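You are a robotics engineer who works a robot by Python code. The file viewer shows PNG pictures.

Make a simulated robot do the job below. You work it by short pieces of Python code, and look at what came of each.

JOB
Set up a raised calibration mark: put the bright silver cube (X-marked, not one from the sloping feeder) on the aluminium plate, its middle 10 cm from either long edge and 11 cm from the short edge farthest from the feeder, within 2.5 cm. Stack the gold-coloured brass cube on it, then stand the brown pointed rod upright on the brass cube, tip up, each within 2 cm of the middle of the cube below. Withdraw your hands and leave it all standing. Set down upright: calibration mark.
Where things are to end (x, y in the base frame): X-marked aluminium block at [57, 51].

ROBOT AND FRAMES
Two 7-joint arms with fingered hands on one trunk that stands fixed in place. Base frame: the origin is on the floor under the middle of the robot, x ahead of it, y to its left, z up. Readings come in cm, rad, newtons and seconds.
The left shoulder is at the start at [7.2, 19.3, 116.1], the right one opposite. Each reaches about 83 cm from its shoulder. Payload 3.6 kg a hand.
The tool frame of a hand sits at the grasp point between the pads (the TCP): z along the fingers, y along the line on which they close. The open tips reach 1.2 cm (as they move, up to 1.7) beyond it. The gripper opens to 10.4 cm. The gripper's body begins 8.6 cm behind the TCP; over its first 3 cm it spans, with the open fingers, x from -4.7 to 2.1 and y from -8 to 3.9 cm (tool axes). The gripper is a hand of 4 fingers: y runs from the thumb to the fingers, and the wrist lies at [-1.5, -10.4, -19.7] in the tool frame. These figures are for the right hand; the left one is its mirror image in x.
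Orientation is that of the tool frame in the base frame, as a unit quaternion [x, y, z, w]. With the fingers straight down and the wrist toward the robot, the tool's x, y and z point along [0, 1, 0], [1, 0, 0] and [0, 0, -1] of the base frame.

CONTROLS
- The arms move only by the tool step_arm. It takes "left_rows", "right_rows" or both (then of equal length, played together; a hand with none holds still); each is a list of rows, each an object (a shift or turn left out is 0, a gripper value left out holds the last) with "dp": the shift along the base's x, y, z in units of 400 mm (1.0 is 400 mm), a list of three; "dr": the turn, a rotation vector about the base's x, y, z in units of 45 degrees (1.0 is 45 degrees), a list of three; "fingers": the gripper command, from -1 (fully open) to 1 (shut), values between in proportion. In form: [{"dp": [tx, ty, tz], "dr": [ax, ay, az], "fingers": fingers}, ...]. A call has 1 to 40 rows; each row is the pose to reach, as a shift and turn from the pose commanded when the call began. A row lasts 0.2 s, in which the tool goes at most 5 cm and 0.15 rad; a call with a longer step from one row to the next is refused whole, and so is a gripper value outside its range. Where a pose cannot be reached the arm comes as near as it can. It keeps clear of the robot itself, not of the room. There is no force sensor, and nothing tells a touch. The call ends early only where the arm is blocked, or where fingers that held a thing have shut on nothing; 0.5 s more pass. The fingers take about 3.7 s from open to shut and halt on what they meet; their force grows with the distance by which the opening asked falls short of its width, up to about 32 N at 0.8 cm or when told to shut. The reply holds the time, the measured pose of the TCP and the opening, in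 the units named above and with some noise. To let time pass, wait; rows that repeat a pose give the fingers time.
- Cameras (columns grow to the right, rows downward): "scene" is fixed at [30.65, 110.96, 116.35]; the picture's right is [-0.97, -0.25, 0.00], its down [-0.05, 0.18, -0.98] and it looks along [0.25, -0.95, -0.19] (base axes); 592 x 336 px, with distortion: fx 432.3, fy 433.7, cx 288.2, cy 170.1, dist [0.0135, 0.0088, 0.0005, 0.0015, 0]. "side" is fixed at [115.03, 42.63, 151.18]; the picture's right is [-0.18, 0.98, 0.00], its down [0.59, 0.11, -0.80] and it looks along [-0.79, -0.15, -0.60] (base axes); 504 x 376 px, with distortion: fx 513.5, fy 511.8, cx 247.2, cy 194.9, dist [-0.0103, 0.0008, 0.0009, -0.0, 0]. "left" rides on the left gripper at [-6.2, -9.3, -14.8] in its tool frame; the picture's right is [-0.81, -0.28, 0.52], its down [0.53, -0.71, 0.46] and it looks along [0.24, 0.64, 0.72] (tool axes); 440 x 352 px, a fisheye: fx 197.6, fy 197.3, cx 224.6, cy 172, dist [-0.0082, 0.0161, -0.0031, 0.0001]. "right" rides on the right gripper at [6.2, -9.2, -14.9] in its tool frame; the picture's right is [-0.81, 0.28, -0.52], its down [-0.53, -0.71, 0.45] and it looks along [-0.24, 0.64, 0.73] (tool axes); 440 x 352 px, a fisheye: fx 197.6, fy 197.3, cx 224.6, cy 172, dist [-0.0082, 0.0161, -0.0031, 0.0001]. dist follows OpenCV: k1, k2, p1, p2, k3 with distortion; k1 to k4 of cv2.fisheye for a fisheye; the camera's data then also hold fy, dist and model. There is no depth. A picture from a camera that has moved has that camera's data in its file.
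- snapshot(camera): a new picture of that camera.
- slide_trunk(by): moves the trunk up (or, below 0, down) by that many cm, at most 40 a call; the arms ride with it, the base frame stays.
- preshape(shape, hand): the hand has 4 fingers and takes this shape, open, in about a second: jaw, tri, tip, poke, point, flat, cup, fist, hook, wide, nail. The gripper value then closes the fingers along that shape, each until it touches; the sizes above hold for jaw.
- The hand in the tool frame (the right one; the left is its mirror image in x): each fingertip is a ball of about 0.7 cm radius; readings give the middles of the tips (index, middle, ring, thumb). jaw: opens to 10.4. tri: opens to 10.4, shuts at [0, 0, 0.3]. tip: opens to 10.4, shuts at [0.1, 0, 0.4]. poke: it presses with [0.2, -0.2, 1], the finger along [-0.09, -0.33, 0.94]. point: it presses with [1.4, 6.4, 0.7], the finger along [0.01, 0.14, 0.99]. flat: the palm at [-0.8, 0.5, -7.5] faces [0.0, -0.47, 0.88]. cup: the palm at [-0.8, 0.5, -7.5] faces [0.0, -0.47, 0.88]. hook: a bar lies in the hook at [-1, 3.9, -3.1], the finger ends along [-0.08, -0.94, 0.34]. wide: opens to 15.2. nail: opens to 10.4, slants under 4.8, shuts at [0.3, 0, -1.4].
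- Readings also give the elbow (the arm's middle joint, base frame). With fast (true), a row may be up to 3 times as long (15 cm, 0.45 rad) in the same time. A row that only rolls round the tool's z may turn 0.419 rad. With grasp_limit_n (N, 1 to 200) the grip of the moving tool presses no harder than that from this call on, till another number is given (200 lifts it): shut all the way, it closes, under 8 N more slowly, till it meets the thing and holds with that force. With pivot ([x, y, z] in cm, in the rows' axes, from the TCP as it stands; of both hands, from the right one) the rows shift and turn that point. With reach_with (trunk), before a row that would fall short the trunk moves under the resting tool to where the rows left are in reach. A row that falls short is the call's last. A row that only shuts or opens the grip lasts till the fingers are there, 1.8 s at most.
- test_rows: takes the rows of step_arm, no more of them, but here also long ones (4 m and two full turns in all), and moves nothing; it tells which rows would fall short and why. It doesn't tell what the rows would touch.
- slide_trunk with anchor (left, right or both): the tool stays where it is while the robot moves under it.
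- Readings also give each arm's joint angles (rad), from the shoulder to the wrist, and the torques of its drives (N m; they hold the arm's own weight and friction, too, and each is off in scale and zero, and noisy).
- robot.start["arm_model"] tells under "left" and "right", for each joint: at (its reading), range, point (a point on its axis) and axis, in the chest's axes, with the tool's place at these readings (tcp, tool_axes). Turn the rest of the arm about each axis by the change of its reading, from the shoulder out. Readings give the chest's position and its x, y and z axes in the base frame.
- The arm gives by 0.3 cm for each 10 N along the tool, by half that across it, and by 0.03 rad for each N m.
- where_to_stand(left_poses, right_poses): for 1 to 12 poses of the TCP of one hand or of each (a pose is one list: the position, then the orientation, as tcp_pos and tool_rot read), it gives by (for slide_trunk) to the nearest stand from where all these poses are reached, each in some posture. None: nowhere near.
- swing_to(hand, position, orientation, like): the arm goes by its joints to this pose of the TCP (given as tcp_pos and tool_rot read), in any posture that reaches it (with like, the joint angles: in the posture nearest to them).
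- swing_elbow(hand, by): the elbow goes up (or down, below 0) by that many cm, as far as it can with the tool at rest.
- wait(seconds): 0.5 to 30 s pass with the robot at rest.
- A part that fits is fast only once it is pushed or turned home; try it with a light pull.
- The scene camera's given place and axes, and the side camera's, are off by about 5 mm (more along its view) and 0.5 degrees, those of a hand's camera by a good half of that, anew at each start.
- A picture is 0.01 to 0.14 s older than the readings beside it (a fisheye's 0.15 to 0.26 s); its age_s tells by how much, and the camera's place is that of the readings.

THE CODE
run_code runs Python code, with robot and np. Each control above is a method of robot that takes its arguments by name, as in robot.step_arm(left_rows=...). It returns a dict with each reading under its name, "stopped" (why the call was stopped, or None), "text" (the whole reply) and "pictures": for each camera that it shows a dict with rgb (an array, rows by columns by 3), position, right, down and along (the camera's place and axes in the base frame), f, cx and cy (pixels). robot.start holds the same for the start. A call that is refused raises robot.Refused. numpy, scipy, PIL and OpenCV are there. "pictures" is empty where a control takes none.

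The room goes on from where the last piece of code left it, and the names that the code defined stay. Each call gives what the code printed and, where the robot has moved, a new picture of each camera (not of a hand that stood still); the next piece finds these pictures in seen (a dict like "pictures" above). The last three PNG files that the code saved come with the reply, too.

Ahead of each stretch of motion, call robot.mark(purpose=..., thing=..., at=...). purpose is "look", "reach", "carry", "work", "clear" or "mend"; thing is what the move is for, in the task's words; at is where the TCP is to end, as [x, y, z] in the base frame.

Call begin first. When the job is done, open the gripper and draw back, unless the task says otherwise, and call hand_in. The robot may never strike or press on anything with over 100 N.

Request:
begin()

```text
The code runs in /workdir/runs/start0.
clock: 0.0
left_tcp_pos: [31.52, 45.03, 115.06]
left_tool_rot: [0.707, 0.707, 0.0, 0.001]
left_opening: 10.34
left_shape: jaw
left_fingertips: [[-0.62, 5.81, 0.36], [1.13, 5.98, 0.34], [2.78, 6.02, 0.04], [-0.04, -5.93, 0.16]]
left_joint angles: [0.051, 1.299, 1.422, 2.061, 1.607, -1.902, 0.234]
left_joint torques: [2.42, 12.43, 4.93, -0.46, -0.14, 0.78, -0.12]
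left_elbow: [5.2, 49.89, 110.89]
right_tcp_pos: [46.72, 0.49, 118.28]
right_tool_rot: [0.707, 0.707, 0.0, 0.001]
right_opening: 10.37
right_shape: jaw
right_fingertips: [[0.62, 5.79, 0.32], [-1.13, 5.91, 0.32], [-2.8, 5.9, 0.02], [0.02, -5.95, 0.27]]
right_joint angles: [2.449, 0.38, -1.262, 1.861, -1.758, 1.836, -1.726]
right_joint torques: [15.54, 0.05, 6.25, -2.42, -0.66, -0.12, -0.04]
right_elbow: [34.58, -28.2, 128.03]
trunk travel left (down, up): [-39.5, 14.1]
chest position: [5.46, 0.02, 117.07]
chest axes: [[0.8774, 0.0002, -0.4798], [-0.0002, 1.0, 0.0], [0.4798, 0.0001, 0.8774]]
at 0 s; pictures: scene, right, left, side
```

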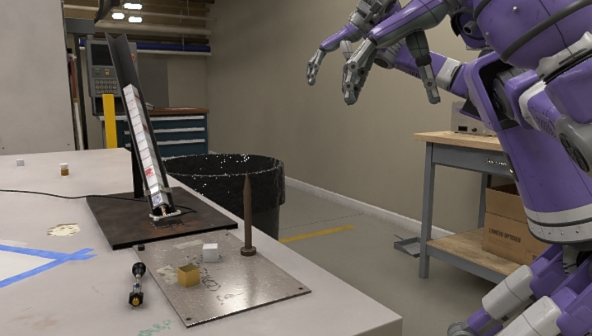

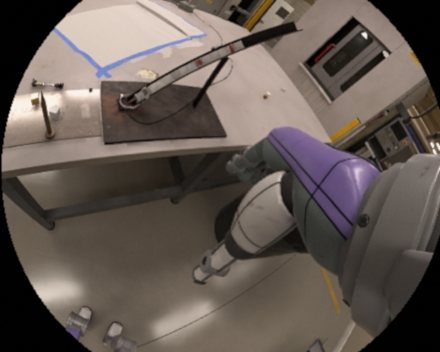

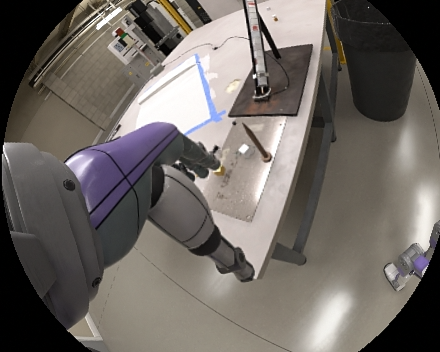

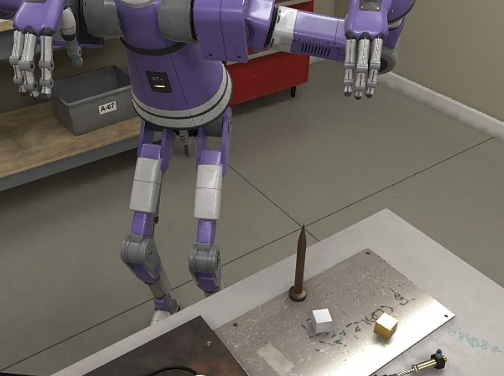

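```python
import cv2, os
from PIL import Image
S=robot.start
print(S.keys())
P=S['pictures']
for k,v in P.items():
    print(k,{a:(b if a!='rgb' else b.shape) for a,b in v.items()})
print(S['arm_model'])
def crop(img,box,sc,name):
    x0,y0,x1,y1=box
    im=cv2.resize(img[y0:y1,x0:x1],None,fx=sc,fy=sc,interpolation=cv2.INTER_CUBIC)
    Image.fromarray(im).save(name)
crop(P['scene']['rgb'],(110,160,330,336),5,'a.png')
crop(P['side']['rgb'],(200,200,480,376),4,'b.png')
crop(P['left']['rgb'],(180,90,320,240),6,'c.png')
print(os.listdir('.'))
```

```text
dict_keys(['stopped', 'text', 'clock', 'left_tcp_pos', 'left_tool_rot', 'left_opening', 'left_shape', 'left_fingertips', 'left_joint angles', 'left_joint torques', 'left_elbow', 'right_tcp_pos', 'right_tool_rot', 'right_opening', 'right_shape', 'right_fingertips', 'right_joint angles', 'right_joint torques', 'right_elbow', 'trunk travel left (down, up)', 'chest position', 'chest axes', 'pictures', 'arm_model'])
scene {'position': array([ 30.65, 110.96, 116.35]), 'right': array([-0.9677, -0.2519,  0.    ]), 'down': array([-0.0475,  0.1823, -0.9821]), 'along': array([ 0.2474, -0.9504, -0.1883]), 'f': 432.3, 'cx': 288.2, 'cy': 170.1, 'fy': 433.7, 'dist': array([0.0135, 0.0088, 0.0005, 0.0015, 0.    ]), 'model': 'radial', 'age_s': 0.096, 'rgb': (336, 592, 3)}
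right {'position': array([ 37.33,   6.57, 133.05]), 'right': array([ 0.2732, -0.8109,  0.5174]), 'down': array([-0.7126, -0.5319, -0.4573]), 'along': array([ 0.6462, -0.2438, -0.7232]), 'f': 197.6, 'cx': 224.6, 'cy': 172.0, 'fy': 197.3, 'dist': array([-0.0082,  0.0161, -0.0031,  0.0001]), 'model': 'fisheye', 'age_s': 0.194, 'rgb': (352, 440, 3)}
left {'position': array([ 22.19,  38.94, 129.93]), 'right': array([-0.2743, -0.8098, -0.5185]), 'down': array([-0.7137,  0.5329, -0.4546]), 'along': array([ 0.6445,  0.2453, -0.7242]), 'f': 197.6, 'cx': 224.6, 'cy': 172.0, 'fy': 197.3, 'dist': array([-0.0082,  0.0161, -0.0031,  0.0001]), 'model': 'fisheye', 'age_s': 0.24, 'rgb': (352, 440, 3)}
side {'position': array([115.03,  42.63, 151.18]), 'right': array([-0.1849,  0.9828,  0.    ]), 'down': array([ 0.5876,  0.1106, -0.8016]), 'along': array([-0.7877, -0.1482, -0.5979]), 'f': 513.5, 'cx': 247.2, 'cy': 194.9, 'fy': 511.8, 'dist': array([-0.0103,  0.0008,  0.0009, -0.    ,  0.    ]), 'model': 'radial', 'age_s': 0.101, 'rgb': (376, 504, 3)}
{'left': {'at': [0.04992, 1.29852, 1.42314, 2.06071, 1.6078, -1.90328, 0.233], 'range': [[-1.15192, 2.96706], [-0.40143, 2.56563], [-2.56563, 2.56563], [0.03491, 2.51327], [-2.86234, 2.86234], [-2.00713, 2.00713], [-3.00197, 3.00197]], 'point': [[2.0, 12.46, 0.0], [2.0, 19.26, 0.0], [2.13, 28.28, -2.51], [2.71, 50.09, -5.58], [3.63, 50.92, 4.0], [5.22, 46.64, 23.05], [10.24, 46.64, 20.78]], 'axis': [[0.0, -1.0, 0.0], [0.9988, 0.0, 0.0499], [-0.0134, -0.9632, 0.2686], [0.995, -0.0396, -0.0922], [-0.0814, 0.2185, -0.9724], [-0.0954, -0.9729, -0.2106], [-0.9112, 0.0002, 0.4119]], 'slides': [False, False, False, False, False, False, False], 'tcp': [23.85, 45.13, 10.75], 'tool_axes': [[0.0003, 1.0, 0.0002], [0.8773, -0.0003, 0.4799], [0.4799, 0.0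, -0.8773]]}, 'right': {'at': [2.44887, 0.38118, -1.2617, 1.86035, -1.75807, 1.83539, -1.72596], 'range': [[-1.15192, 2.96706], [-0.40143, 2.56563], [-2.56563, 2.56563], [0.03491, 2.51327], [-2.86234, 2.86234], [-2.00713, 2.00713], [-3.00197, 3.00197]], 'point': [[2.0, -12.46, 0.0], [2.0, -19.26, 0.0], [7.55, -22.74, 6.69], [20.47, -28.29, 23.65], [20.49, -19.8, 28.28], [17.03, -1.13, 33.04], [22.05, -1.13, 30.78]], 'axis': [[0.0, -1.0, 0.0], [0.7695, 0.0, -0.6387], [0.5929, -0.3719, 0.7143], [-0.8053, -0.2824, 0.5213], [-0.1768, 0.9536, 0.2435], [-0.4061, 0.1547, -0.9006], [0.9116, -0.0002, -0.4111]], 'slides': [False, False, False, False, False, False, False], 'tcp': [35.67, 0.37, 20.77], 'tool_axes': [[0.0002, 1.0, 0.0], [0.8769, -0.0002, 0.4806], [0.4806, -0.0001, -0.8769]]}}
['now.json', '.link', '.new', 'a.png', '.mark', 'c.png', '.shown', 'printed.txt', 'pics', 'b.png']
at 0 s; pictures: a.png, b.png, c.png
```

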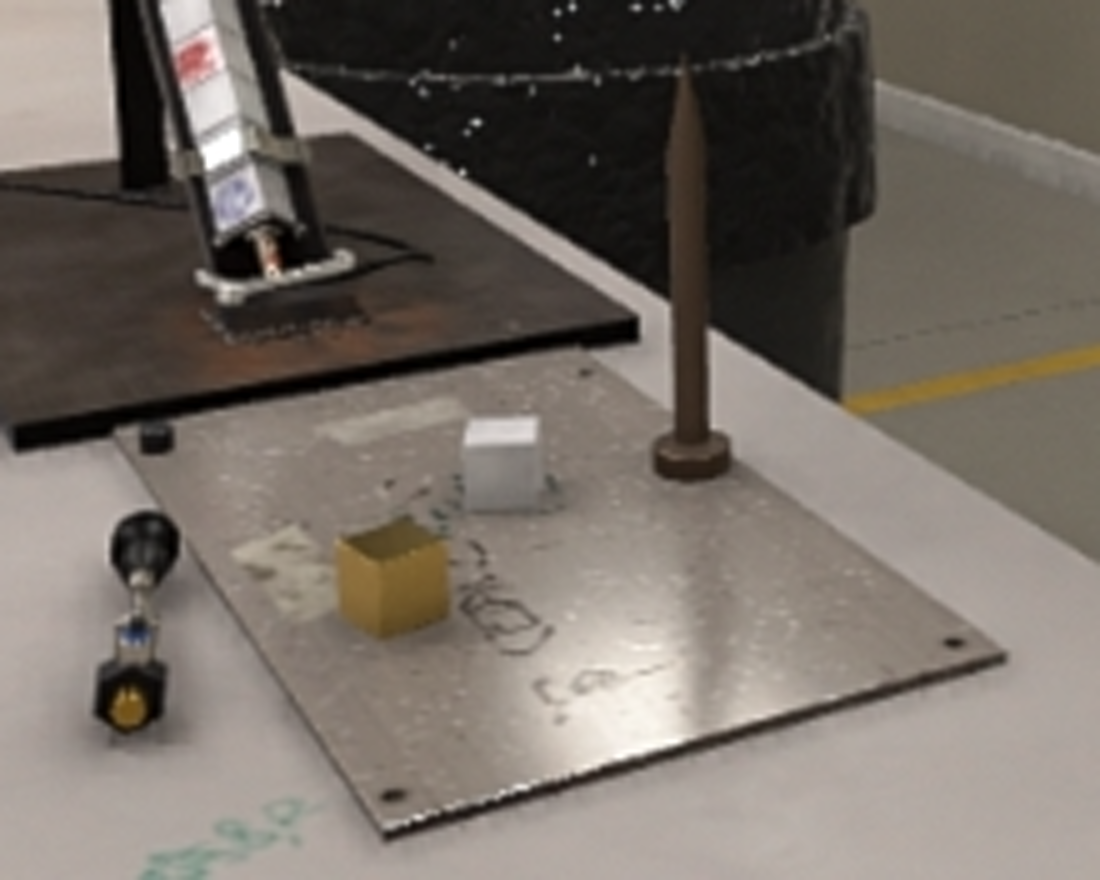

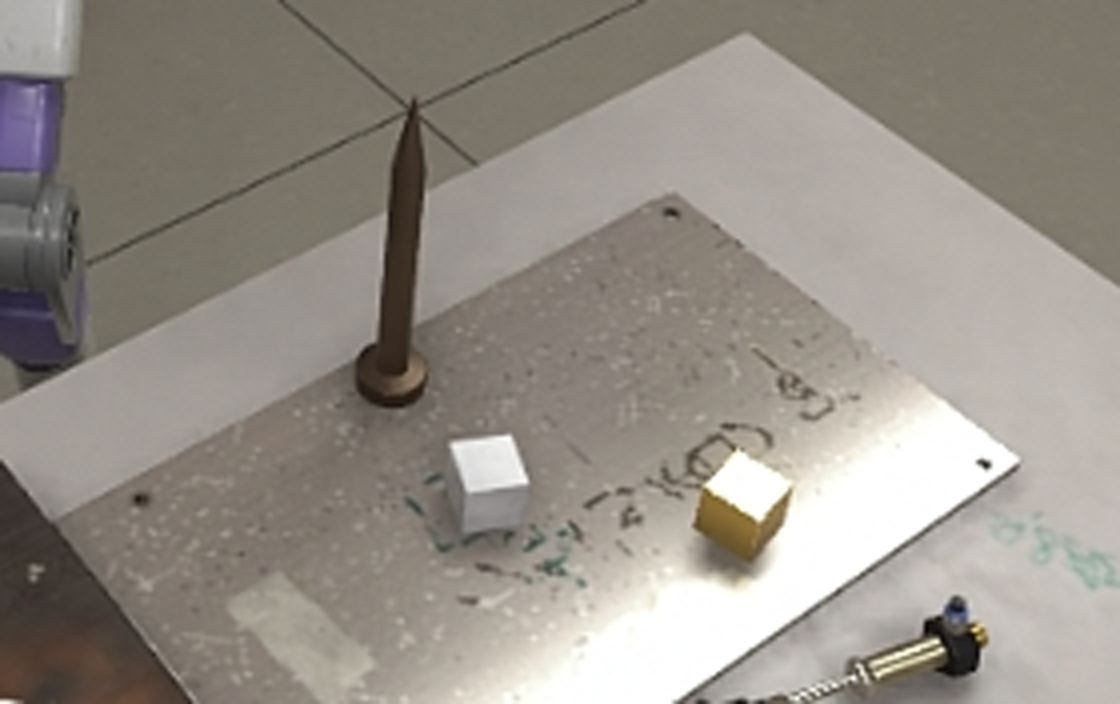

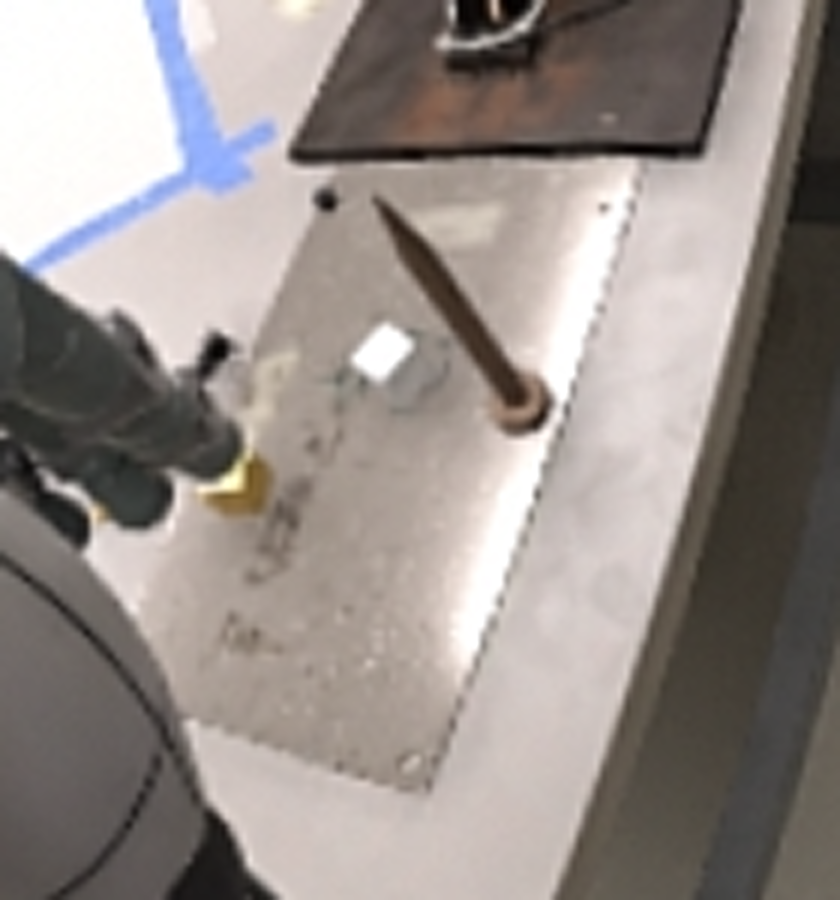

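```python
from scipy.spatial.transform import Rotation as Rot
from scipy.optimize import least_squares
np.set_printoptions(precision=2,suppress=True,linewidth=150)
def Kof(c): return np.array([[c['f'],0,c['cx']],[0,c['fy'],c['cy']],[0,0,1.]])
def Rof(c): return np.array([c['right'],c['down'],c['along']],float)
def ray(c,uv):
    p=np.array(uv,float).reshape(1,1,2)
    if c['model']=='fisheye': n=cv2.fisheye.undistortPoints(p,Kof(c),np.array(c['dist'],float))
    else: n=cv2.undistortPoints(p,Kof(c),np.array(c['dist'],float))
    d=Rof(c).T@np.array([n[0,0,0],n[0,0,1],1.]); return np.array(c['position'],float),d/np.linalg.norm(d)
def proj(c,X):
    X=np.atleast_2d(np.array(X,float)); Y=(X-np.array(c['position']))@Rof(c).T
    if c['model']=='fisheye':
        r=np.hypot(Y[:,0],Y[:,1]); th=np.arctan2(r,Y[:,2]); k=c['dist']
        td=th*(1+k[0]*th**2+k[1]*th**4+k[2]*th**6+k[3]*th**8)
        return np.c_[c['f']*td*Y[:,0]/r+c['cx'],c['fy']*td*Y[:,1]/r+c['cy']]
    return cv2.projectPoints(Y.reshape(-1,1,3),np.zeros(3),np.zeros(3),Kof(c),np.array(c['dist'],float))[0].reshape(-1,2)
def tri(obs):
    A=np.zeros((3,3));b=np.zeros(3)
    for c,uv in obs:
        o,d=ray(c,uv);M=np.eye(3)-np.outer(d,d);A+=M;b+=M@o
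    X=np.linalg.solve(A,b)
    return X,[np.round(proj(c,X)[0]-uv,1) for c,uv in obs]
def onz(c,uv,z):
    o,d=ray(c,uv);return o+d*(z-o[2])/d[2]
def un(box,sc,p): return np.array([box[0]+(p[0]+.5)/sc-.5,box[1]+(p[1]+.5)/sc-.5])
A=lambda *p:un((110,160),5,p);B=lambda *p:un((200,200),4,p);C=lambda *p:un((180,90),6,p)
sc,sd,lf=P['scene'],P['side'],P['left']
pts={'tip':(A(685,55),B(415,96),C(374,196)),
'cornerNear':(A(1006,654),B(673,192),C(430,792)),
'cornerFar':(A(386,831),B(1021,461),None),
'holeNear':(A(953,642),B(672,212),C(412,766)),
'holeFar':(A(393,795),B(984,463),None),
'holeFeed':(A(585,372),B(141,498),C(604,207)),
'silverTop':(A(502,432),B(488,463),C(383,351)),
'goldTop':(A(392,538),B(747,486),None),
'foot':(A(692,446),B(391,371),C(518,400))}
for k,v in pts.items():
    ob=[(c,u) for c,u in zip((sc,sd,lf),v) if u is not None]
    print(k,*tri(ob), tri(ob[:2])[0])
def avg(cam,n=6):
    ims=[robot.snapshot(camera=cam)['pictures'][cam] for i in range(n)]
    c=dict(ims[-1]); c['rgb']=np.mean([i['rgb'] for i in ims],0).round().astype(np.uint8); return c
sc0=avg('scene');sd0=avg('side');lf0=avg('left')
crop(sc0['rgb'],(170,230,270,295),12,'a.png')
crop(sd0['rgb'],(280,275,410,350),9,'b.png')
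crop(P['right']['rgb'],(0,60,130,170),8,'c.png')
```

```text
tip [ 56.4   40.28 102.15] [array([ 1.3, -1.4]), array([1.6, 2.3]), array([ 0.5, -0.4])] [ 56.44  40.14 102.15]
cornerNear [42.29 51.71 86.66] [array([ 1.9, -0.9]), array([0.8, 1.3]), array([-0. , -0.5])] [42.39 51.66 86.7 ]
cornerFar [55.72 65.36 86.67] [array([ 1.1, -0.8]), array([0.7, 0.9])] [55.72 65.36 86.67]
holeNear [43.8  51.81 86.84] [array([ 2.5, -0.5]), array([1.8, 1.2]), array([ 0.3, -1.2])] [44.   51.61 86.88]
holeFar [56.25 63.87 86.79] [array([ 1.4, -1. ]), array([0.8, 1.2])] [56.25 63.87 86.79]
holeFeed [64.33 31.42 86.81] [array([ 1. , -1.3]), array([1.8, 2.2]), array([ 0.5, -0.2])] [64.31 31.26 86.74]
silverTop [62.01 44.54 89.22] [array([ 0.7, -1.4]), array([1.9, 1.6]), array([ 0.8, -0.1])] [61.98 44.38 89.1 ]
goldTop [61.28 54.07 89.23] [array([ 1. , -0.8]), array([0.7, 1.1])] [61.28 54.07 89.23]
foot [56.45 40.31 87.55] [array([ 1. , -0.8]), array([1.8, 1.4]), array([ 0.6, -0.5])] [56.49 40.12 87.52]
at 0 s; pictures: a.png, b.png, c.png
```

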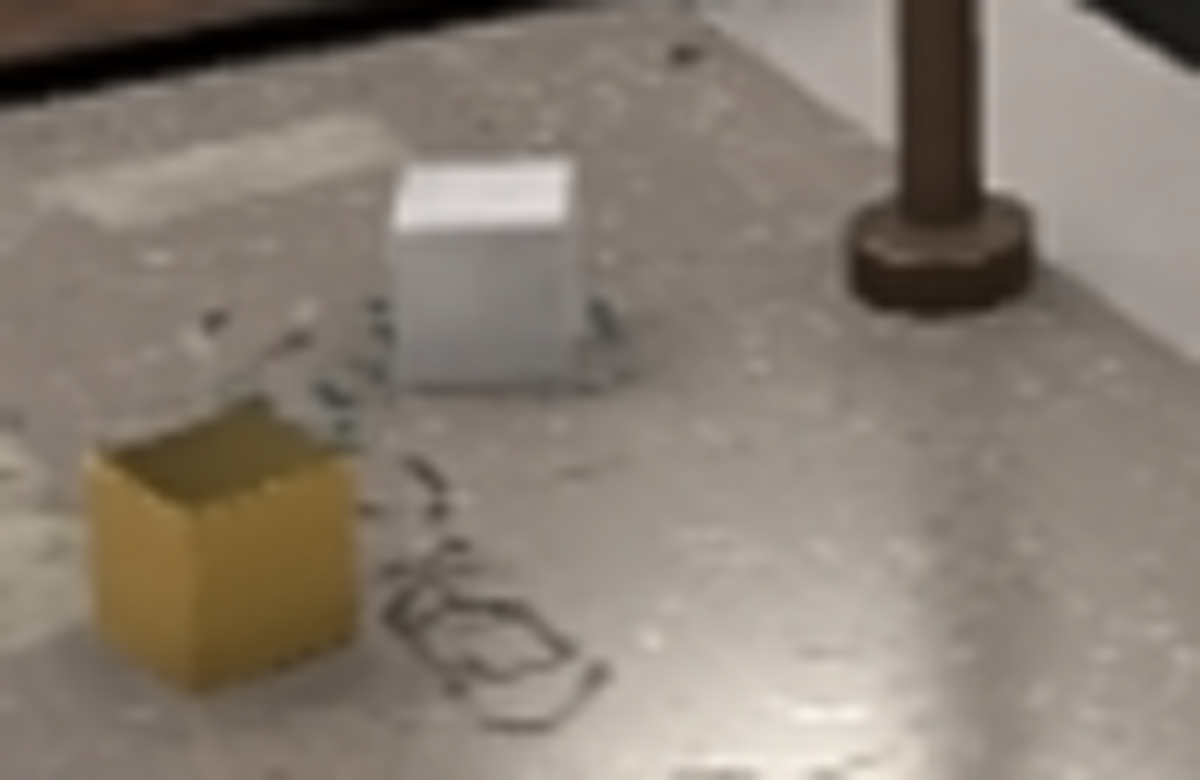

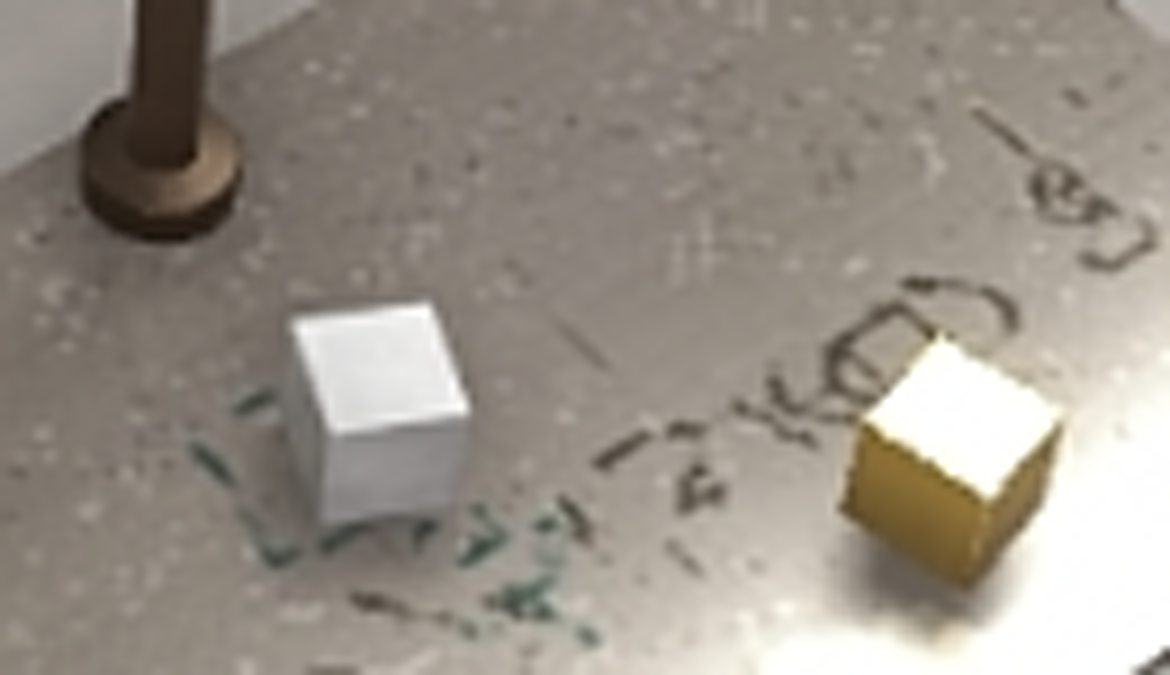

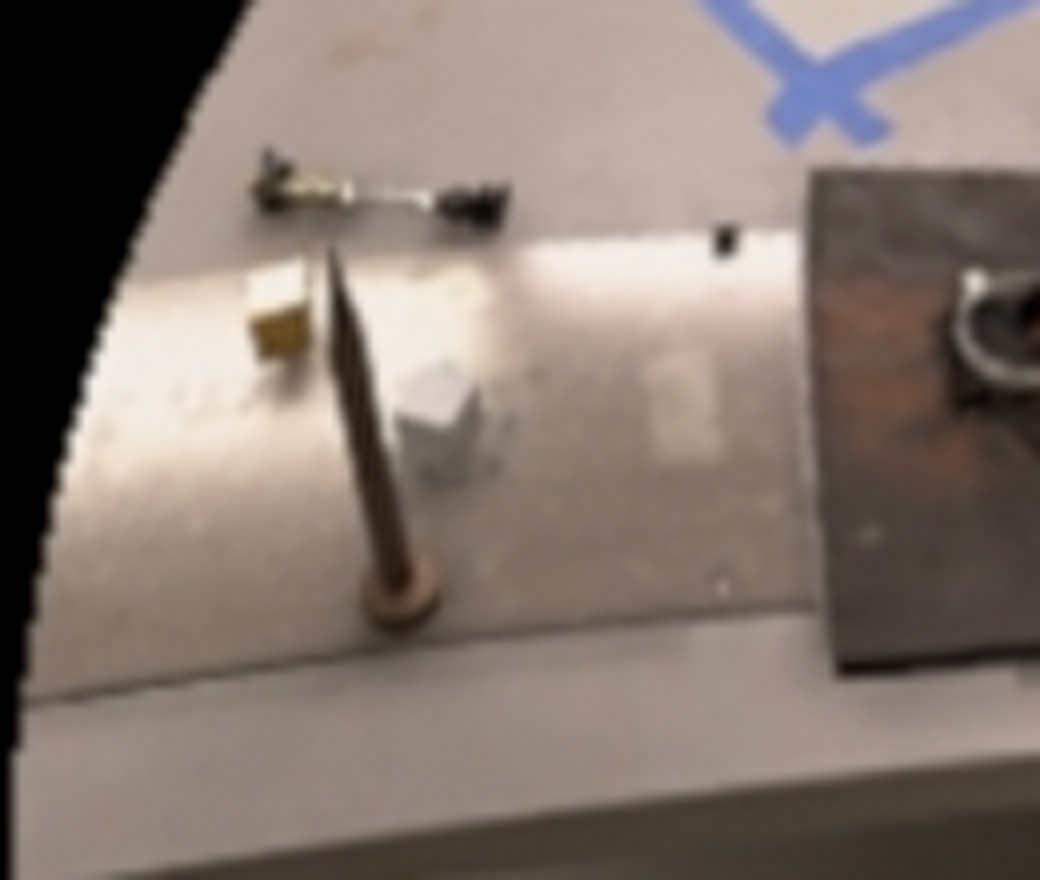

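```python
A2=lambda *p:un((170,230),12,p);B2=lambda *p:un((280,275),9,p);D=lambda *p:un((0,60),8,p)
rt=P['right']
for nm,cs in {'silver':[B2(291,317),B2(429,304),B2(470,411),B2(332,433)],'gold':[B2(943,337),B2(1063,413),B2(987,499),B2(862,420)]}.items():
    X=np.array([onz(sd,u,89.2) for u in cs]); print(nm,X,X.mean(0))
    for i in range(4):
        e=X[(i+1)%4]-X[i]; print(np.linalg.norm(e),np.degrees(np.arctan2(e[1],e[0]))%90)
for nm,cs in {'silver':[A2(408,163),A2(573,158),A2(568,226),A2(392,232)],'gold':[A2(87,452),A2(255,400),A2(358,456),A2(190,506)]}.items():
    X=np.array([onz(sc,u,89.0) for u in cs]); print(nm,X,X.mean(0))
    for i in range(4):
        e=X[(i+1)%4]-X[i]; print(np.linalg.norm(e),np.degrees(np.arctan2(e[1],e[0]))%90)
print('foot',np.linalg.norm(onz(sd,B2(80,160),87.5)-onz(sd,B2(243,160),87.5)),'shaft',np.linalg.norm(onz(sd,B2(131,150),87.6)-onz(sd,B2(200,150),87.6)))
obs={k:{n:u for n,u in zip(('scene','side','left'),v) if u is not None} for k,v in pts.items()}
obs['tip']['right']=D(331,243);obs['silverTop']['right']=D(437,394);obs['goldTop']['right']=D(277,288);obs['foot']['right']=D(400,585);obs['holeFeed']['right']=D(722,584)
obs['blackNear']={'scene':A(638,316),'left':C(703,149),'right':D(838,662)}
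obs['blackFar']={'scene':A(14,427),'left':C(290,153),'right':D(810,170)}
obs['bolt']={'scene':A(155,434),'left':C(325,199),'right':D(725,240)}
def adj(c,p):
    c=dict(c);R=Rot.from_rotvec(p[3:]).as_matrix()
    c['position']=np.array(c['position'])+p[:3]
    for k in('right','down','along'):c[k]=R@np.array(c[k])
    return c
names=['scene','side','left','right'];keys=list(obs)
sig=np.array([[.5]*3+[.009]*3]*2+[[.3]*3+[.006]*3]*2)
def res(x):
    cp=x[:24].reshape(4,6);X=x[24:].reshape(-1,3);cams={n:adj(P[n],cp[i]) for i,n in enumerate(names)}
    r=[(cp/sig).ravel()]
    for k,Xk in zip(keys,X):
        for n,u in obs[k].items(): r.append((proj(cams[n],Xk)[0]-u)/.4)
    zs=[X[keys.index(k)][2] for k in('cornerNear','cornerFar','holeNear','holeFar','holeFeed')]
    r.append((zs-np.mean(zs))/.07)
    return np.concatenate(r)
x0=np.r_[np.zeros(24),np.concatenate([tri([(P[n],u) for n,u in obs[k].items()])[0] for k in keys])]
s=least_squares(res,x0,loss='soft_l1');cp=s.x[:24].reshape(4,6)
print(s.cost,np.c_[cp[:,:3],np.degrees(cp[:,3:])])
for k,X in zip(keys,s.x[24:].reshape(-1,3)):print(k,X)
crop(sd0['rgb'],(320,0,420,110),8,'a.png')
crop(sc0['rgb'],(290,0,470,120),6,'b.png')
crop(lf0['rgb'],(0,0,440,352),3,'c.png')
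```

```text
silver [[60.92 42.67 89.2 ]
 [60.19 44.99 89.2 ]
 [62.41 45.82 89.2 ]
 [63.31 43.56 89.2 ]] [61.71 44.26 89.2 ]
2.4344114733646527 17.471047268750127
2.3736007979621916 20.39569822526455
2.42777002128173 21.72133306829103
2.5539797424549087 20.488134924994228
gold [[59.3  53.72 89.2 ]
 [60.61 55.67 89.2 ]
 [62.69 54.35 89.2 ]
 [61.39 52.33 89.2 ]] [60.99 54.02 89.2 ]
2.354071347723221 56.113261663783355
2.4648597439329736 57.55562108814446
2.404939520226141 57.192170242068386
2.5093891360938194 56.378162025385365
silver [[63.83 43.63 89.  ]
 [61.53 42.82 89.  ]
 [60.47 45.4  89.  ]
 [62.83 46.25 89.  ]] [62.17 44.52 89.  ]
2.4350271882852073 19.456522099955407
2.7935105118530608 22.29185436813772
2.503483128565209 19.879848021265612
2.8094545030851763 20.880068292292506
gold [[63.24 54.32 89.  ]
 [61.92 52.25 89.  ]
 [59.79 53.56 89.  ]
 [61.16 55.49 89.  ]] [61.53 53.9  89.  ]
2.454596440054983 57.498734330066284
2.4997649267477806 58.309839676696924
2.3661177816667376 54.79542050202054
2.3912665786640828 60.531106825750854
foot 2.9937370100540166 shaft 1.2682365224711423
14.771884624149063 [[-0.34  0.53  0.5   0.08 -0.04 -0.36]
 [-0.28  0.1  -0.15  0.03 -0.1   0.05]
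 [ 0.13 -0.15 -0.03 -0.2   0.32 -0.09]
 [ 0.07 -0.03 -0.05 -0.04 -0.06 -0.13]]
tip [ 56.08  40.1  102.19]
cornerNear [42.02 51.57 86.62]
cornerFar [55.55 65.28 86.68]
holeNear [43.6  51.56 86.75]
holeFar [56.09 63.78 86.76]
holeFeed [63.95 31.19 86.72]
silverTop [61.74 44.31 89.15]
goldTop [61.07 53.99 89.26]
foot [56.14 40.08 87.48]
blackNear [63.7  25.48 87.29]
blackFar [82.12 43.79 87.3 ]
bolt [76.37 43.29 87.33]
at 0 s; pictures: a.png, b.png, c.png
```

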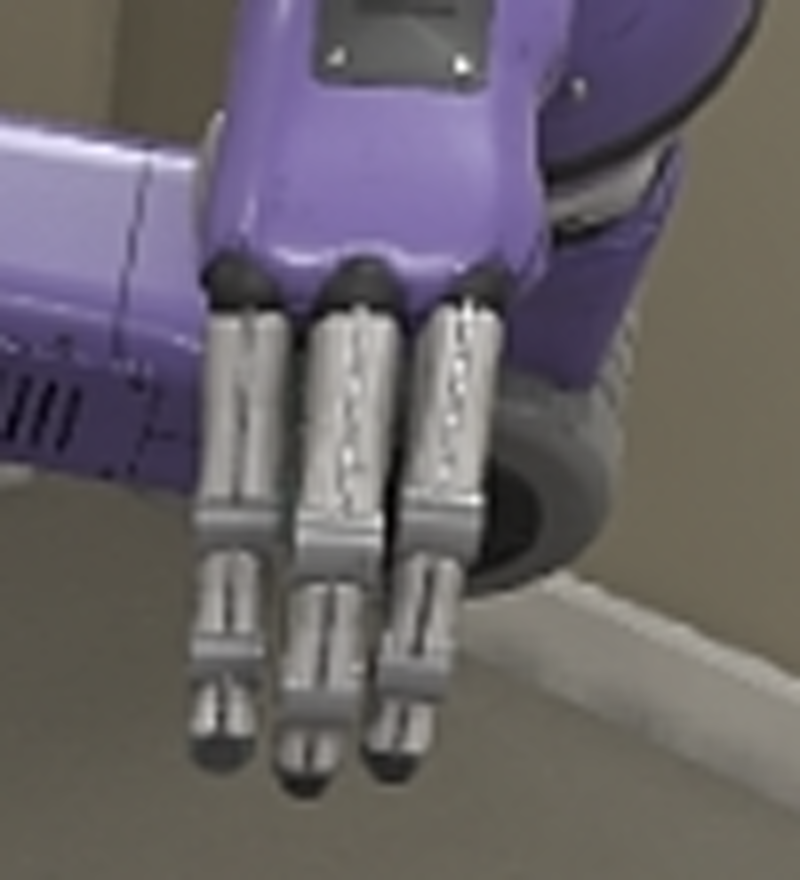

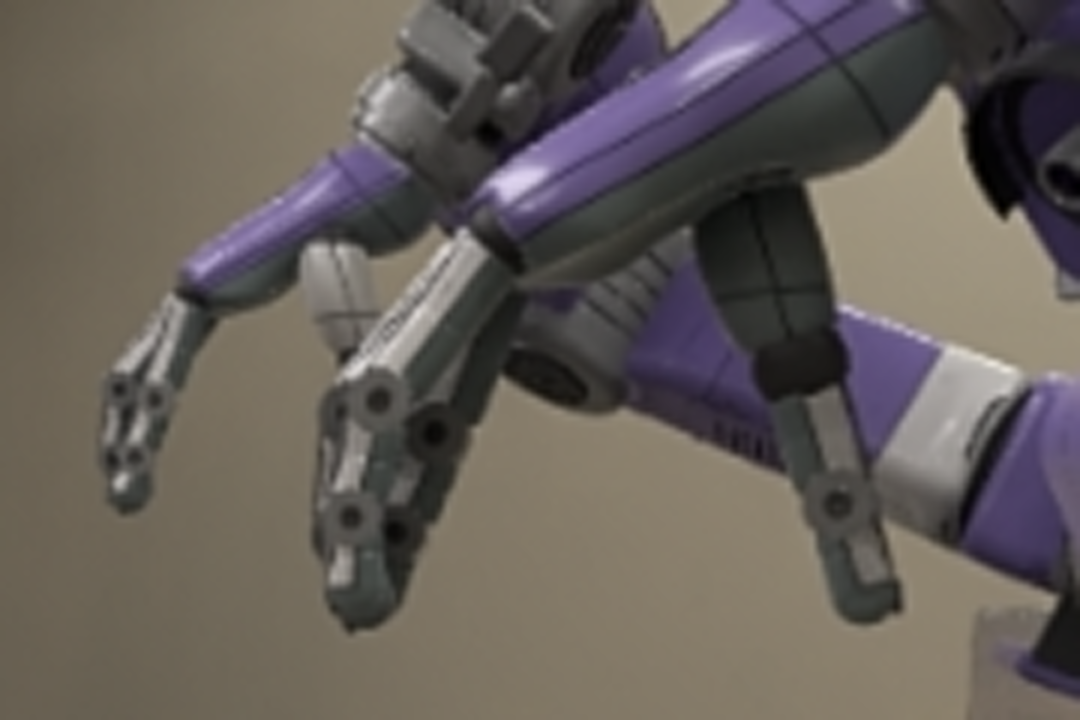

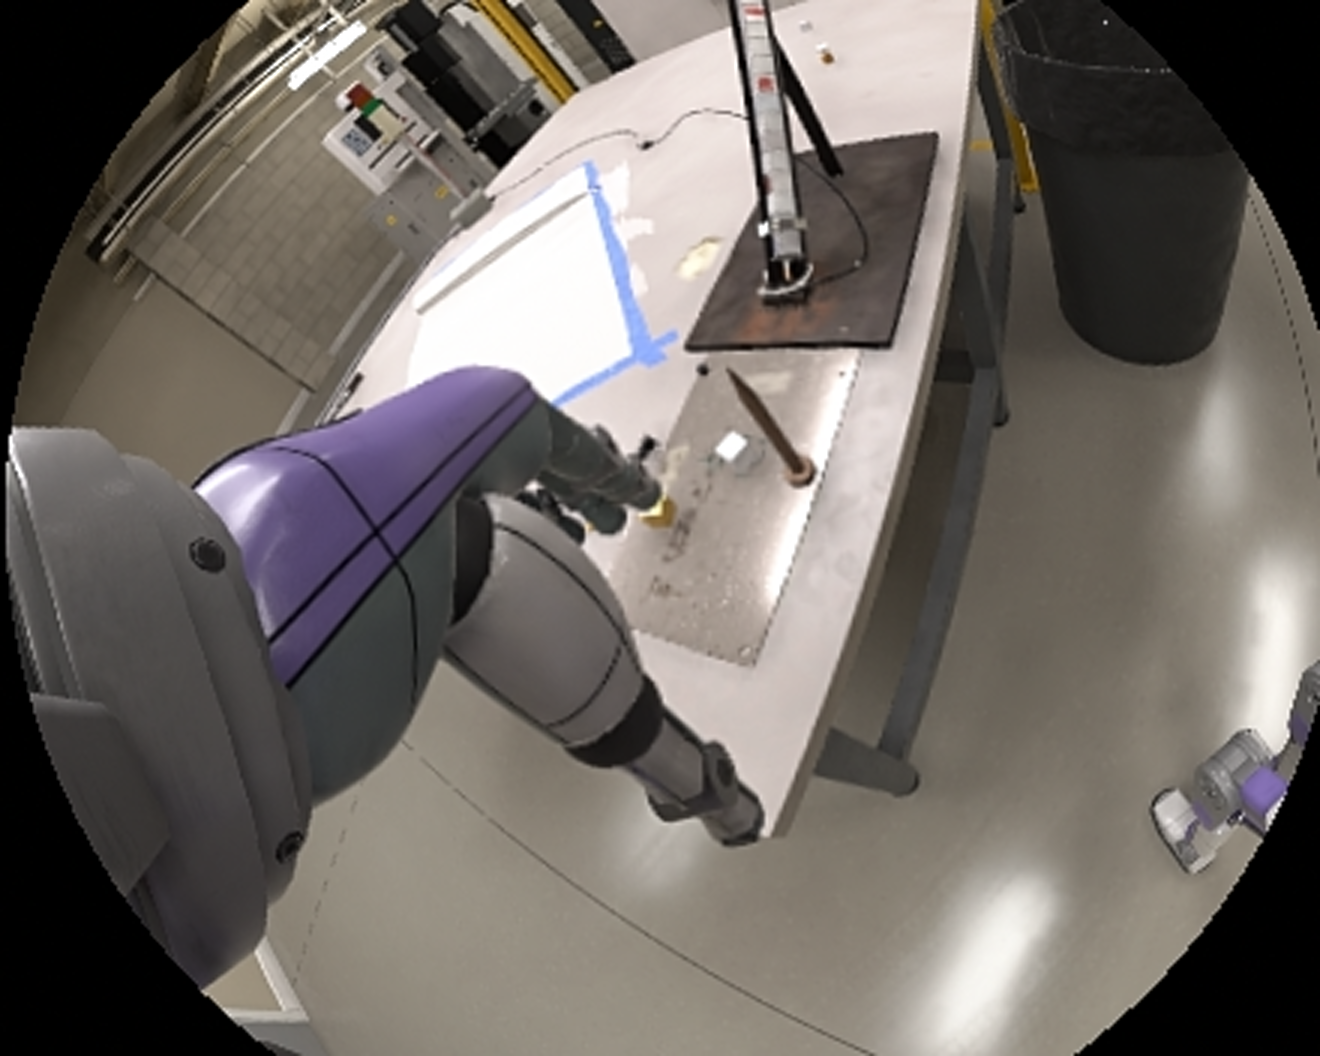

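```python
R0=np.array([[0,1,0],[1,0,0],[0,0,-1.]]).T
def ori(head,roll=0,pitch=0):
    # head: heading of tool y; roll>0: hand leans to its left; pitch>0: wrist leans back
    return Rot.from_euler('z',head,degrees=True)*Rot.from_euler('x',-roll,degrees=True)*Rot.from_euler('y',-pitch,degrees=True)*Rot.from_matrix(R0)
cur_p=np.array(S['left_tcp_pos']);cur_R=Rot.from_quat(S['left_tool_rot'])
def row(p,R,f=None,p0=None,Rr=None):
    p0=cur_p if p0 is None else p0;Rr=cur_R if Rr is None else Rr
    d={'dp':list(map(float,(np.array(p)-p0)/40)),'dr':list(map(float,(R*Rr.inv()).as_rotvec()/(np.pi/4)))}
    if f is not None:d['fingers']=float(f)
    return d
sil=np.array([61.75,44.3,88.2]);gol=np.array([61.07,54,88.2]);tg=np.array([56.8,50.8,88.2]);rod=np.array([56.1,40.1,97.5])
for nm,p,o in [('sil',sil,(-70,0,0)),('sil',sil,(20,25,0)),('sil',sil,(20,35,0)),('sil',sil,(20,25,15)),('tg',tg,(-70,0,0)),('tg',tg,(-33,0,0)),('tg',tg,(20,25,0)),('gol',gol,(57,0,0)),('gol',gol,(-33,0,0)),('rod',rod,(20,0,0)),('rod',rod,(-33,0,0)),('rodtg',tg+[0,0,14.5],(20,0,0)),('rodtg',tg+[0,0,14.5],(-33,0,0))]:
    R=ori(*o)
    w=robot.where_to_stand(left_poses=[list(map(float,np.r_[p,R.as_quat()]))])
    t=robot.test_rows(left_rows=[row(p+[0,0,15],R),row(p,R)])
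    print(nm,o,'|',w['text'],'|',t['text'],'\n')
```

```text
sil (-70, 0, 0) | by: None | left hand would fall short: row 1, 2 (row 1: the arm is stretched; short by 3.0 cm and 0.105 rad; no clear posture reaches the last pose from here; it does with the tool turned by [0.471, -0.227, 0.0] rad about the base axes; with reach_with the robot looks for a place from which the rows are in reach)
left fingertips at the last pose, as now bent (base frame): [[63.1, 38.7, 87.9], [64.8, 39.2, 87.8], [66.4, 39.7, 88.2], [59.7, 49.9, 88.0]] 

sil (20, 25, 0) | by: -20.0 | every row is in reach
left fingertips at the last pose, as now bent (base frame): [[67.4, 45.8, 88.2], [67.0, 47.2, 87.4], [66.5, 48.8, 87.0], [56.2, 42.3, 88.0]] 

sil (20, 35, 0) | by: -20.0 | every row is in reach
left fingertips at the last pose, as now bent (base frame): [[67.4, 45.8, 88.3], [67.0, 47.0, 87.3], [66.6, 48.6, 86.6], [56.2, 42.3, 88.1]] 

sil (20, 25, 15) | by: 0.0 | every row is in reach
left fingertips at the last pose, as now bent (base frame): [[67.1, 46.3, 89.6], [66.7, 47.8, 88.8], [66.1, 49.4, 88.4], [56.7, 41.8, 86.7]] 

tg (-70, 0, 0) | by: None | left hand would fall short: row 1, 2 (row 1: the arm is stretched; short by 2.9 cm and 0.122 rad; no clear posture reaches the last pose from here; it does with the tool turned by [0.471, -0.227, 0.0] rad about the base axes; with reach_with the robot looks for a place from which the rows are in reach)
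left fingertips at the last pose, as now bent (base frame): [[58.2, 45.2, 87.9], [59.8, 45.7, 87.8], [61.5, 46.2, 88.2], [54.8, 56.4, 88.0]] 

tg (-33, 0, 0) | by: -10.0 | every row is in reach
left fingertips at the last pose, as now bent (base frame): [[61.3, 47.2, 87.9], [62.3, 48.6, 87.8], [63.3, 50.0, 88.2], [51.8, 54.1, 88.0]] 

tg (20, 25, 0) | by: -20.0 | every row is in reach
left fingertips at the last pose, as now bent (base frame): [[62.5, 52.3, 88.2], [62.0, 53.7, 87.4], [61.5, 55.3, 87.0], [51.3, 48.8, 88.0]] 

gol (57, 0, 0) | by: -20.0 | every row is in reach
left fingertips at the last pose, as now bent (base frame): [[64.7, 58.6, 87.9], [63.3, 59.7, 87.8], [62.0, 60.7, 88.2], [57.8, 49.2, 88.0]] 

gol (-33, 0, 0) | by: None | left hand would fall short: row 1, 2 (row 1: the arm is stretched; short by 2.4 cm and 0.035 rad; the last pose is in reach with the trunk moved by -20.0 cm; with reach_with the robot looks for a place from which the rows are in reach)
left fingertips at the last pose, as now bent (base frame): [[65.6, 50.4, 87.9], [66.6, 51.8, 87.8], [67.6, 53.2, 88.2], [56.1, 57.3, 88.0]] 

rod (20, 0, 0) | by: 0.0 | every row is in reach
left fingertips at the last pose, as now bent (base frame): [[61.7, 41.6, 97.2], [61.2, 43.3, 97.1], [60.8, 44.9, 97.5], [50.5, 38.2, 97.3]] 

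rod (-33, 0, 0) | by: 0.0 | every row is in reach
left fingertips at the last pose, as now bent (base frame): [[60.6, 36.5, 97.2], [61.6, 37.9, 97.1], [62.6, 39.3, 97.5], [51.1, 43.4, 97.3]] 

rodtg (20, 0, 0) | by: 0.0 | every row is in reach
left fingertips at the last pose, as now bent (base frame): [[62.4, 52.3, 102.4], [61.9, 54.0, 102.3], [61.5, 55.6, 102.7], [51.2, 48.9, 102.5]] 

rodtg (-33, 0, 0) | by: 0.0 | left hand would fall short: row 1 (row 1: the arm is stretched; short by 0.5 cm and 0.017 rad; another posture of the arm reaches the last pose; with reach_with the robot looks for a place from which the rows are in reach)
left fingertips at the last pose, as now bent (base frame): [[61.3, 47.2, 102.4], [62.3, 48.6, 102.3], [63.3, 50.0, 102.7], [51.8, 54.1, 102.5]]
at 0 s; pictures: scene, side
```

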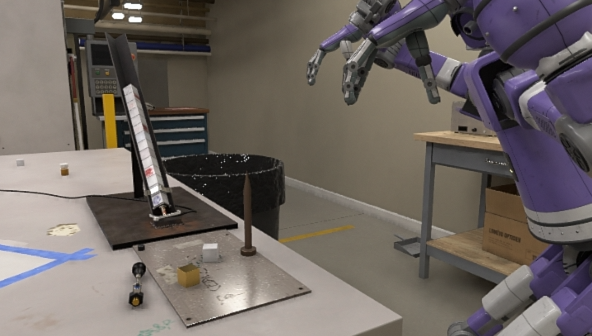

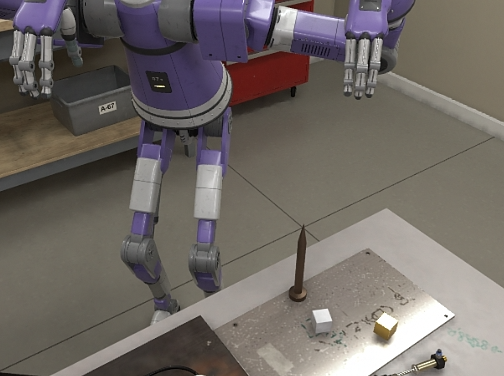

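```python
scA,sdA=adj(sc,cp[0]),adj(sd,cp[1])
print(proj(scA,[rt['position'],lf['position']]),proj(sdA,[rt['position'],lf['position']]))
print('table corner',onz(sdA,B(748,33),86.3),onz(sdA,B(0,405),86.3))
def tips(r,h='left'): return np.array(r[h+'_tcp_pos'])+Rot.from_quat(r[h+'_tool_rot']).apply(r[h+'_fingertips'])
def show(c,img,box,scl,name,X=(),rad=0,lines=()):
    x0,y0,x1,y1=box
    im=cv2.resize(img[y0:y1,x0:x1],None,fx=scl,fy=scl,interpolation=cv2.INTER_CUBIC).copy()
    f=lambda p:tuple(int(round(t)) for t in (proj(c,p)[0]-[x0,y0]+.5)*scl-.5)
    for p in X:
        cv2.circle(im,f(p),2,(255,0,0),-1)
        if rad:
            dd=np.array(p)-c['position'];dep=np.linalg.norm(dd) if c['model']=='fisheye' else dd@c['along']
            cv2.circle(im,f(p),int(rad*c['f']/dep*scl),(0,255,0),1)
    for a,b in lines: cv2.line(im,f(a),f(b),(0,255,255),1)
    Image.fromarray(im).save(name)
T=np.r_[tips(S),tips(S,'right'),[rt['position']]]
show(scA,sc0['rgb'],(290,0,470,120),7,'a.png',T,.7)
show(sdA,sd0['rgb'],(320,0,420,110),8,'b.png',T,.7)
show(sdA,sd0['rgb'],(0,0,110,110),8,'c.png',T,.7)
up=np.array([0,0,1.])
chain=[(sil+6*up,(20,28)),(sil,(20,28)),(sil+3*up,(20,28)),(tg+3*up,(30,28)),(tg,(30,28)),(tg+6*up,(30,28)),(gol+6*up,(-33,-18)),(gol,(-33,-18)),(gol+5*up,(-33,-18)),(tg+2.5*up,(-33,-18)),(tg+20*up,(-20,-5)),(rod+10*up,(0,0)),(rod,(0,0)),(tg+14.5*up,(0,0))]
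print(robot.test_rows(left_rows=[row(p,ori(*o)) for p,o in chain])['text'])
```

```text
[[371.82  13.21]
 [461.35  -4.21]] [[106.69 -38.14]
 [327.32 -30.66]]
table corner [28.85 55.4  86.3 ] [59.97 24.41 86.3 ]
every row is in reach
left fingertips at the last pose, as now bent (base frame): [[62.6, 50.3, 102.4], [62.7, 52.0, 102.3], [62.8, 53.7, 102.7], [50.9, 50.9, 102.5]]
at 0 s; pictures: scene, side, a.png, b.png, c.png
```

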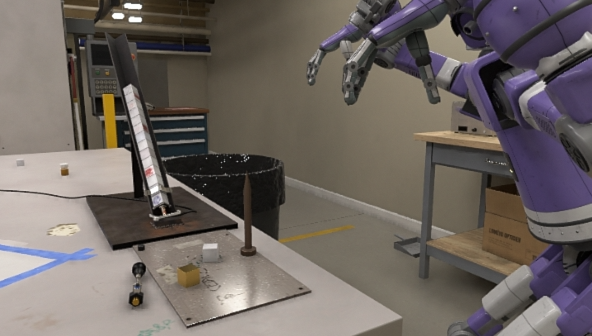

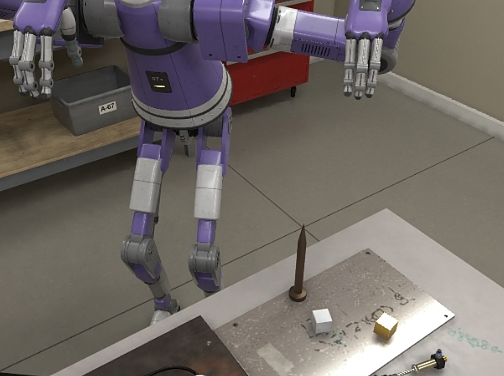

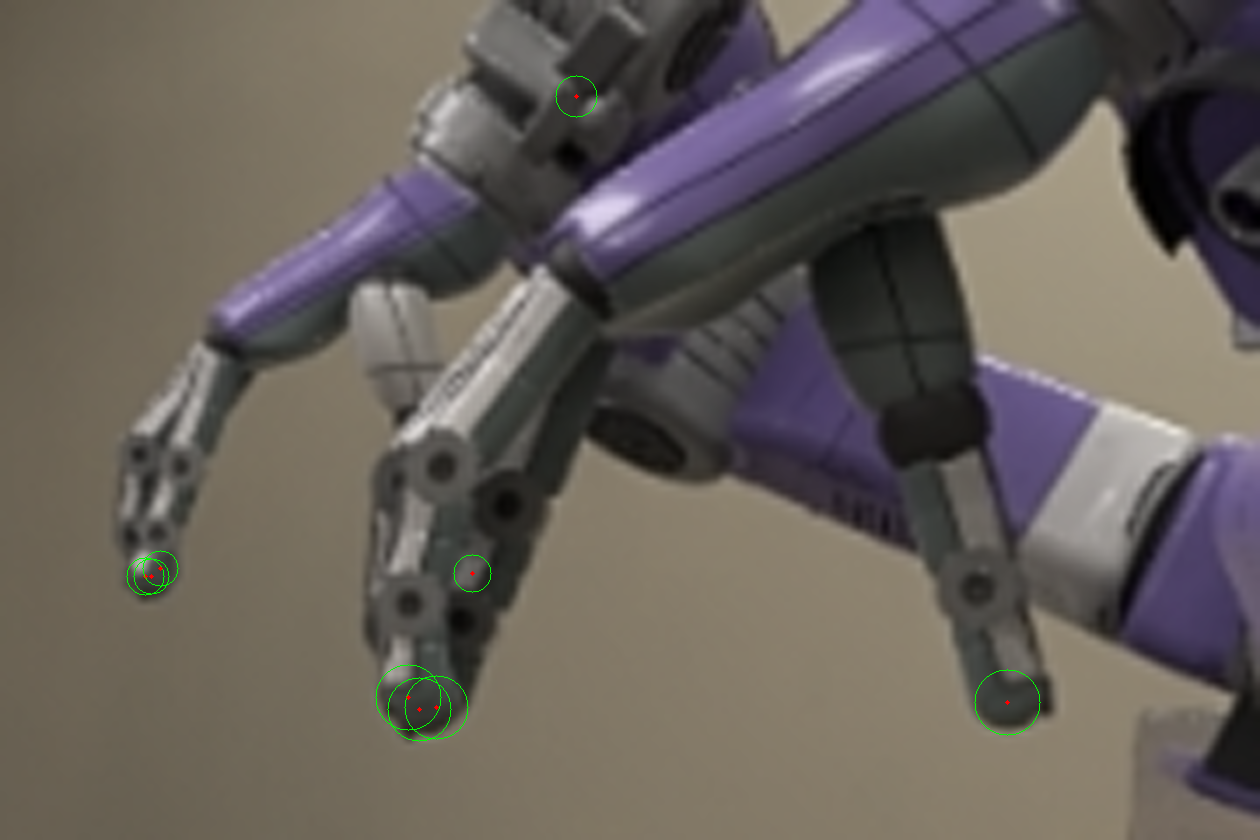

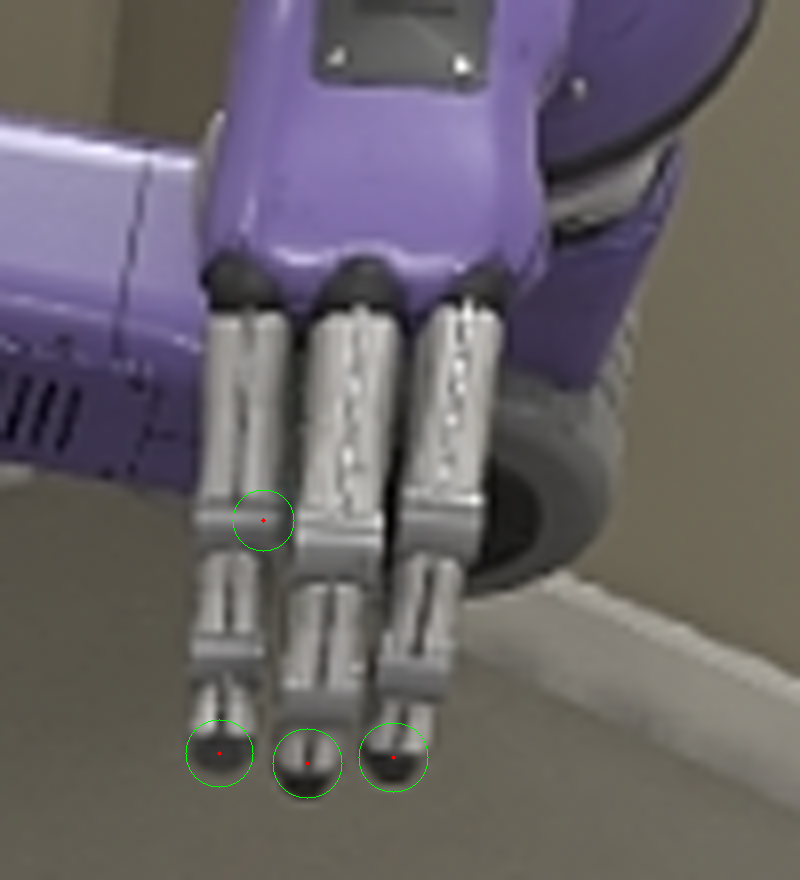

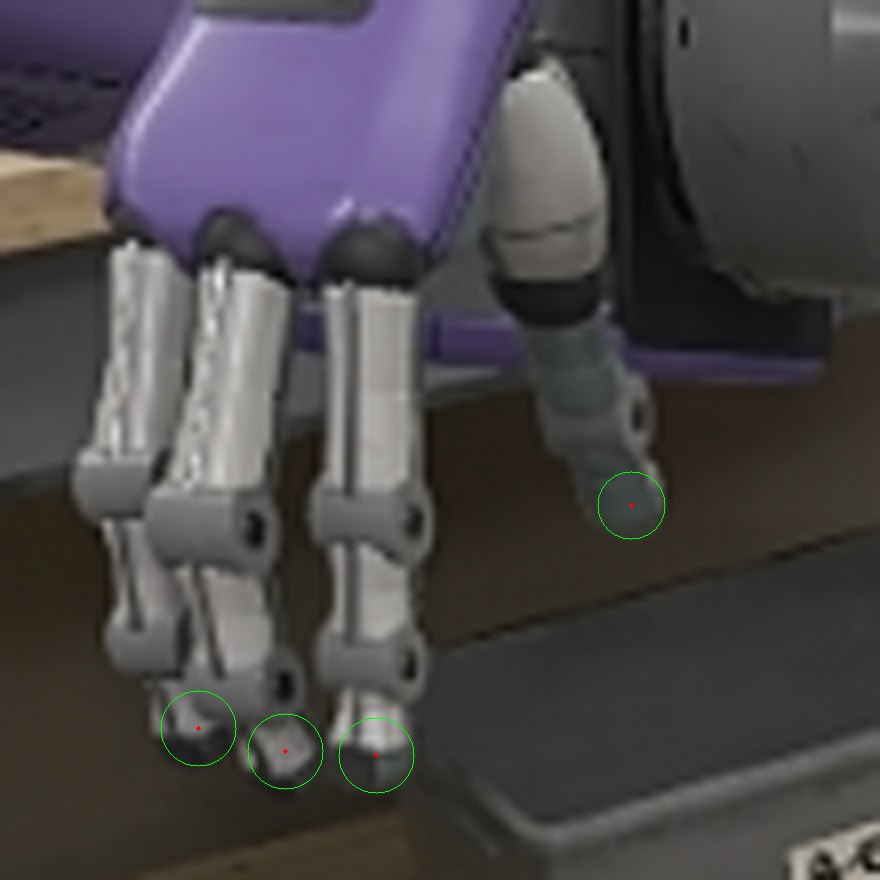

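```python
robot.mark(purpose='reach',thing='bright silver cube',at=[61.8,44.3,88.7])
r=robot.preshape(shape='tri',hand='left')
print(r['text'])
s1=robot.snapshot(camera='scene')['pictures']['scene']
show(scA,s1['rgb'],(290,0,470,120),6,'a.png',tips(r),.7)
```

```text
clock: 0.9
left_tcp_pos: [31.52, 45.02, 115.06]
left_tool_rot: [0.707, 0.707, 0.0, 0.001]
left_opening: 10.23
left_shape: tri
left_fingertips: [[-0.9, 5.79, 0.31], [0.84, 5.92, 0.4], [2.46, -0.71, -5.12], [-0.04, -5.93, 0.16]]
left_joint angles: [0.051, 1.299, 1.422, 2.061, 1.607, -1.902, 0.234]
left_joint torques: [2.67, 12.25, 4.78, -0.22, -0.11, 0.71, -0.08]
left_elbow: [5.2, 49.89, 110.89]
right_tcp_pos: [46.72, 0.48, 118.29]
right_tool_rot: [0.707, 0.707, 0.0, 0.001]
right_opening: 10.37
right_shape: jaw
right_fingertips: [[0.62, 5.79, 0.32], [-1.13, 5.91, 0.32], [-2.8, 5.9, 0.02], [0.02, -5.95, 0.27]]
right_joint angles: [2.449, 0.38, -1.262, 1.861, -1.758, 1.836, -1.726]
right_joint torques: [15.48, -0.05, 6.18, -2.62, -0.65, -0.12, -0.04]
right_elbow: [34.58, -28.2, 128.03]
trunk travel left (down, up): [-39.5, 14.1]
chest position: [5.46, 0.02, 117.07]
chest axes: [[0.8774, 0.0, -0.4798], [0.0, 1.0, 0.0], [0.4798, 0.0, 0.8774]]
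at 1 s; pictures: scene, side, a.png
```

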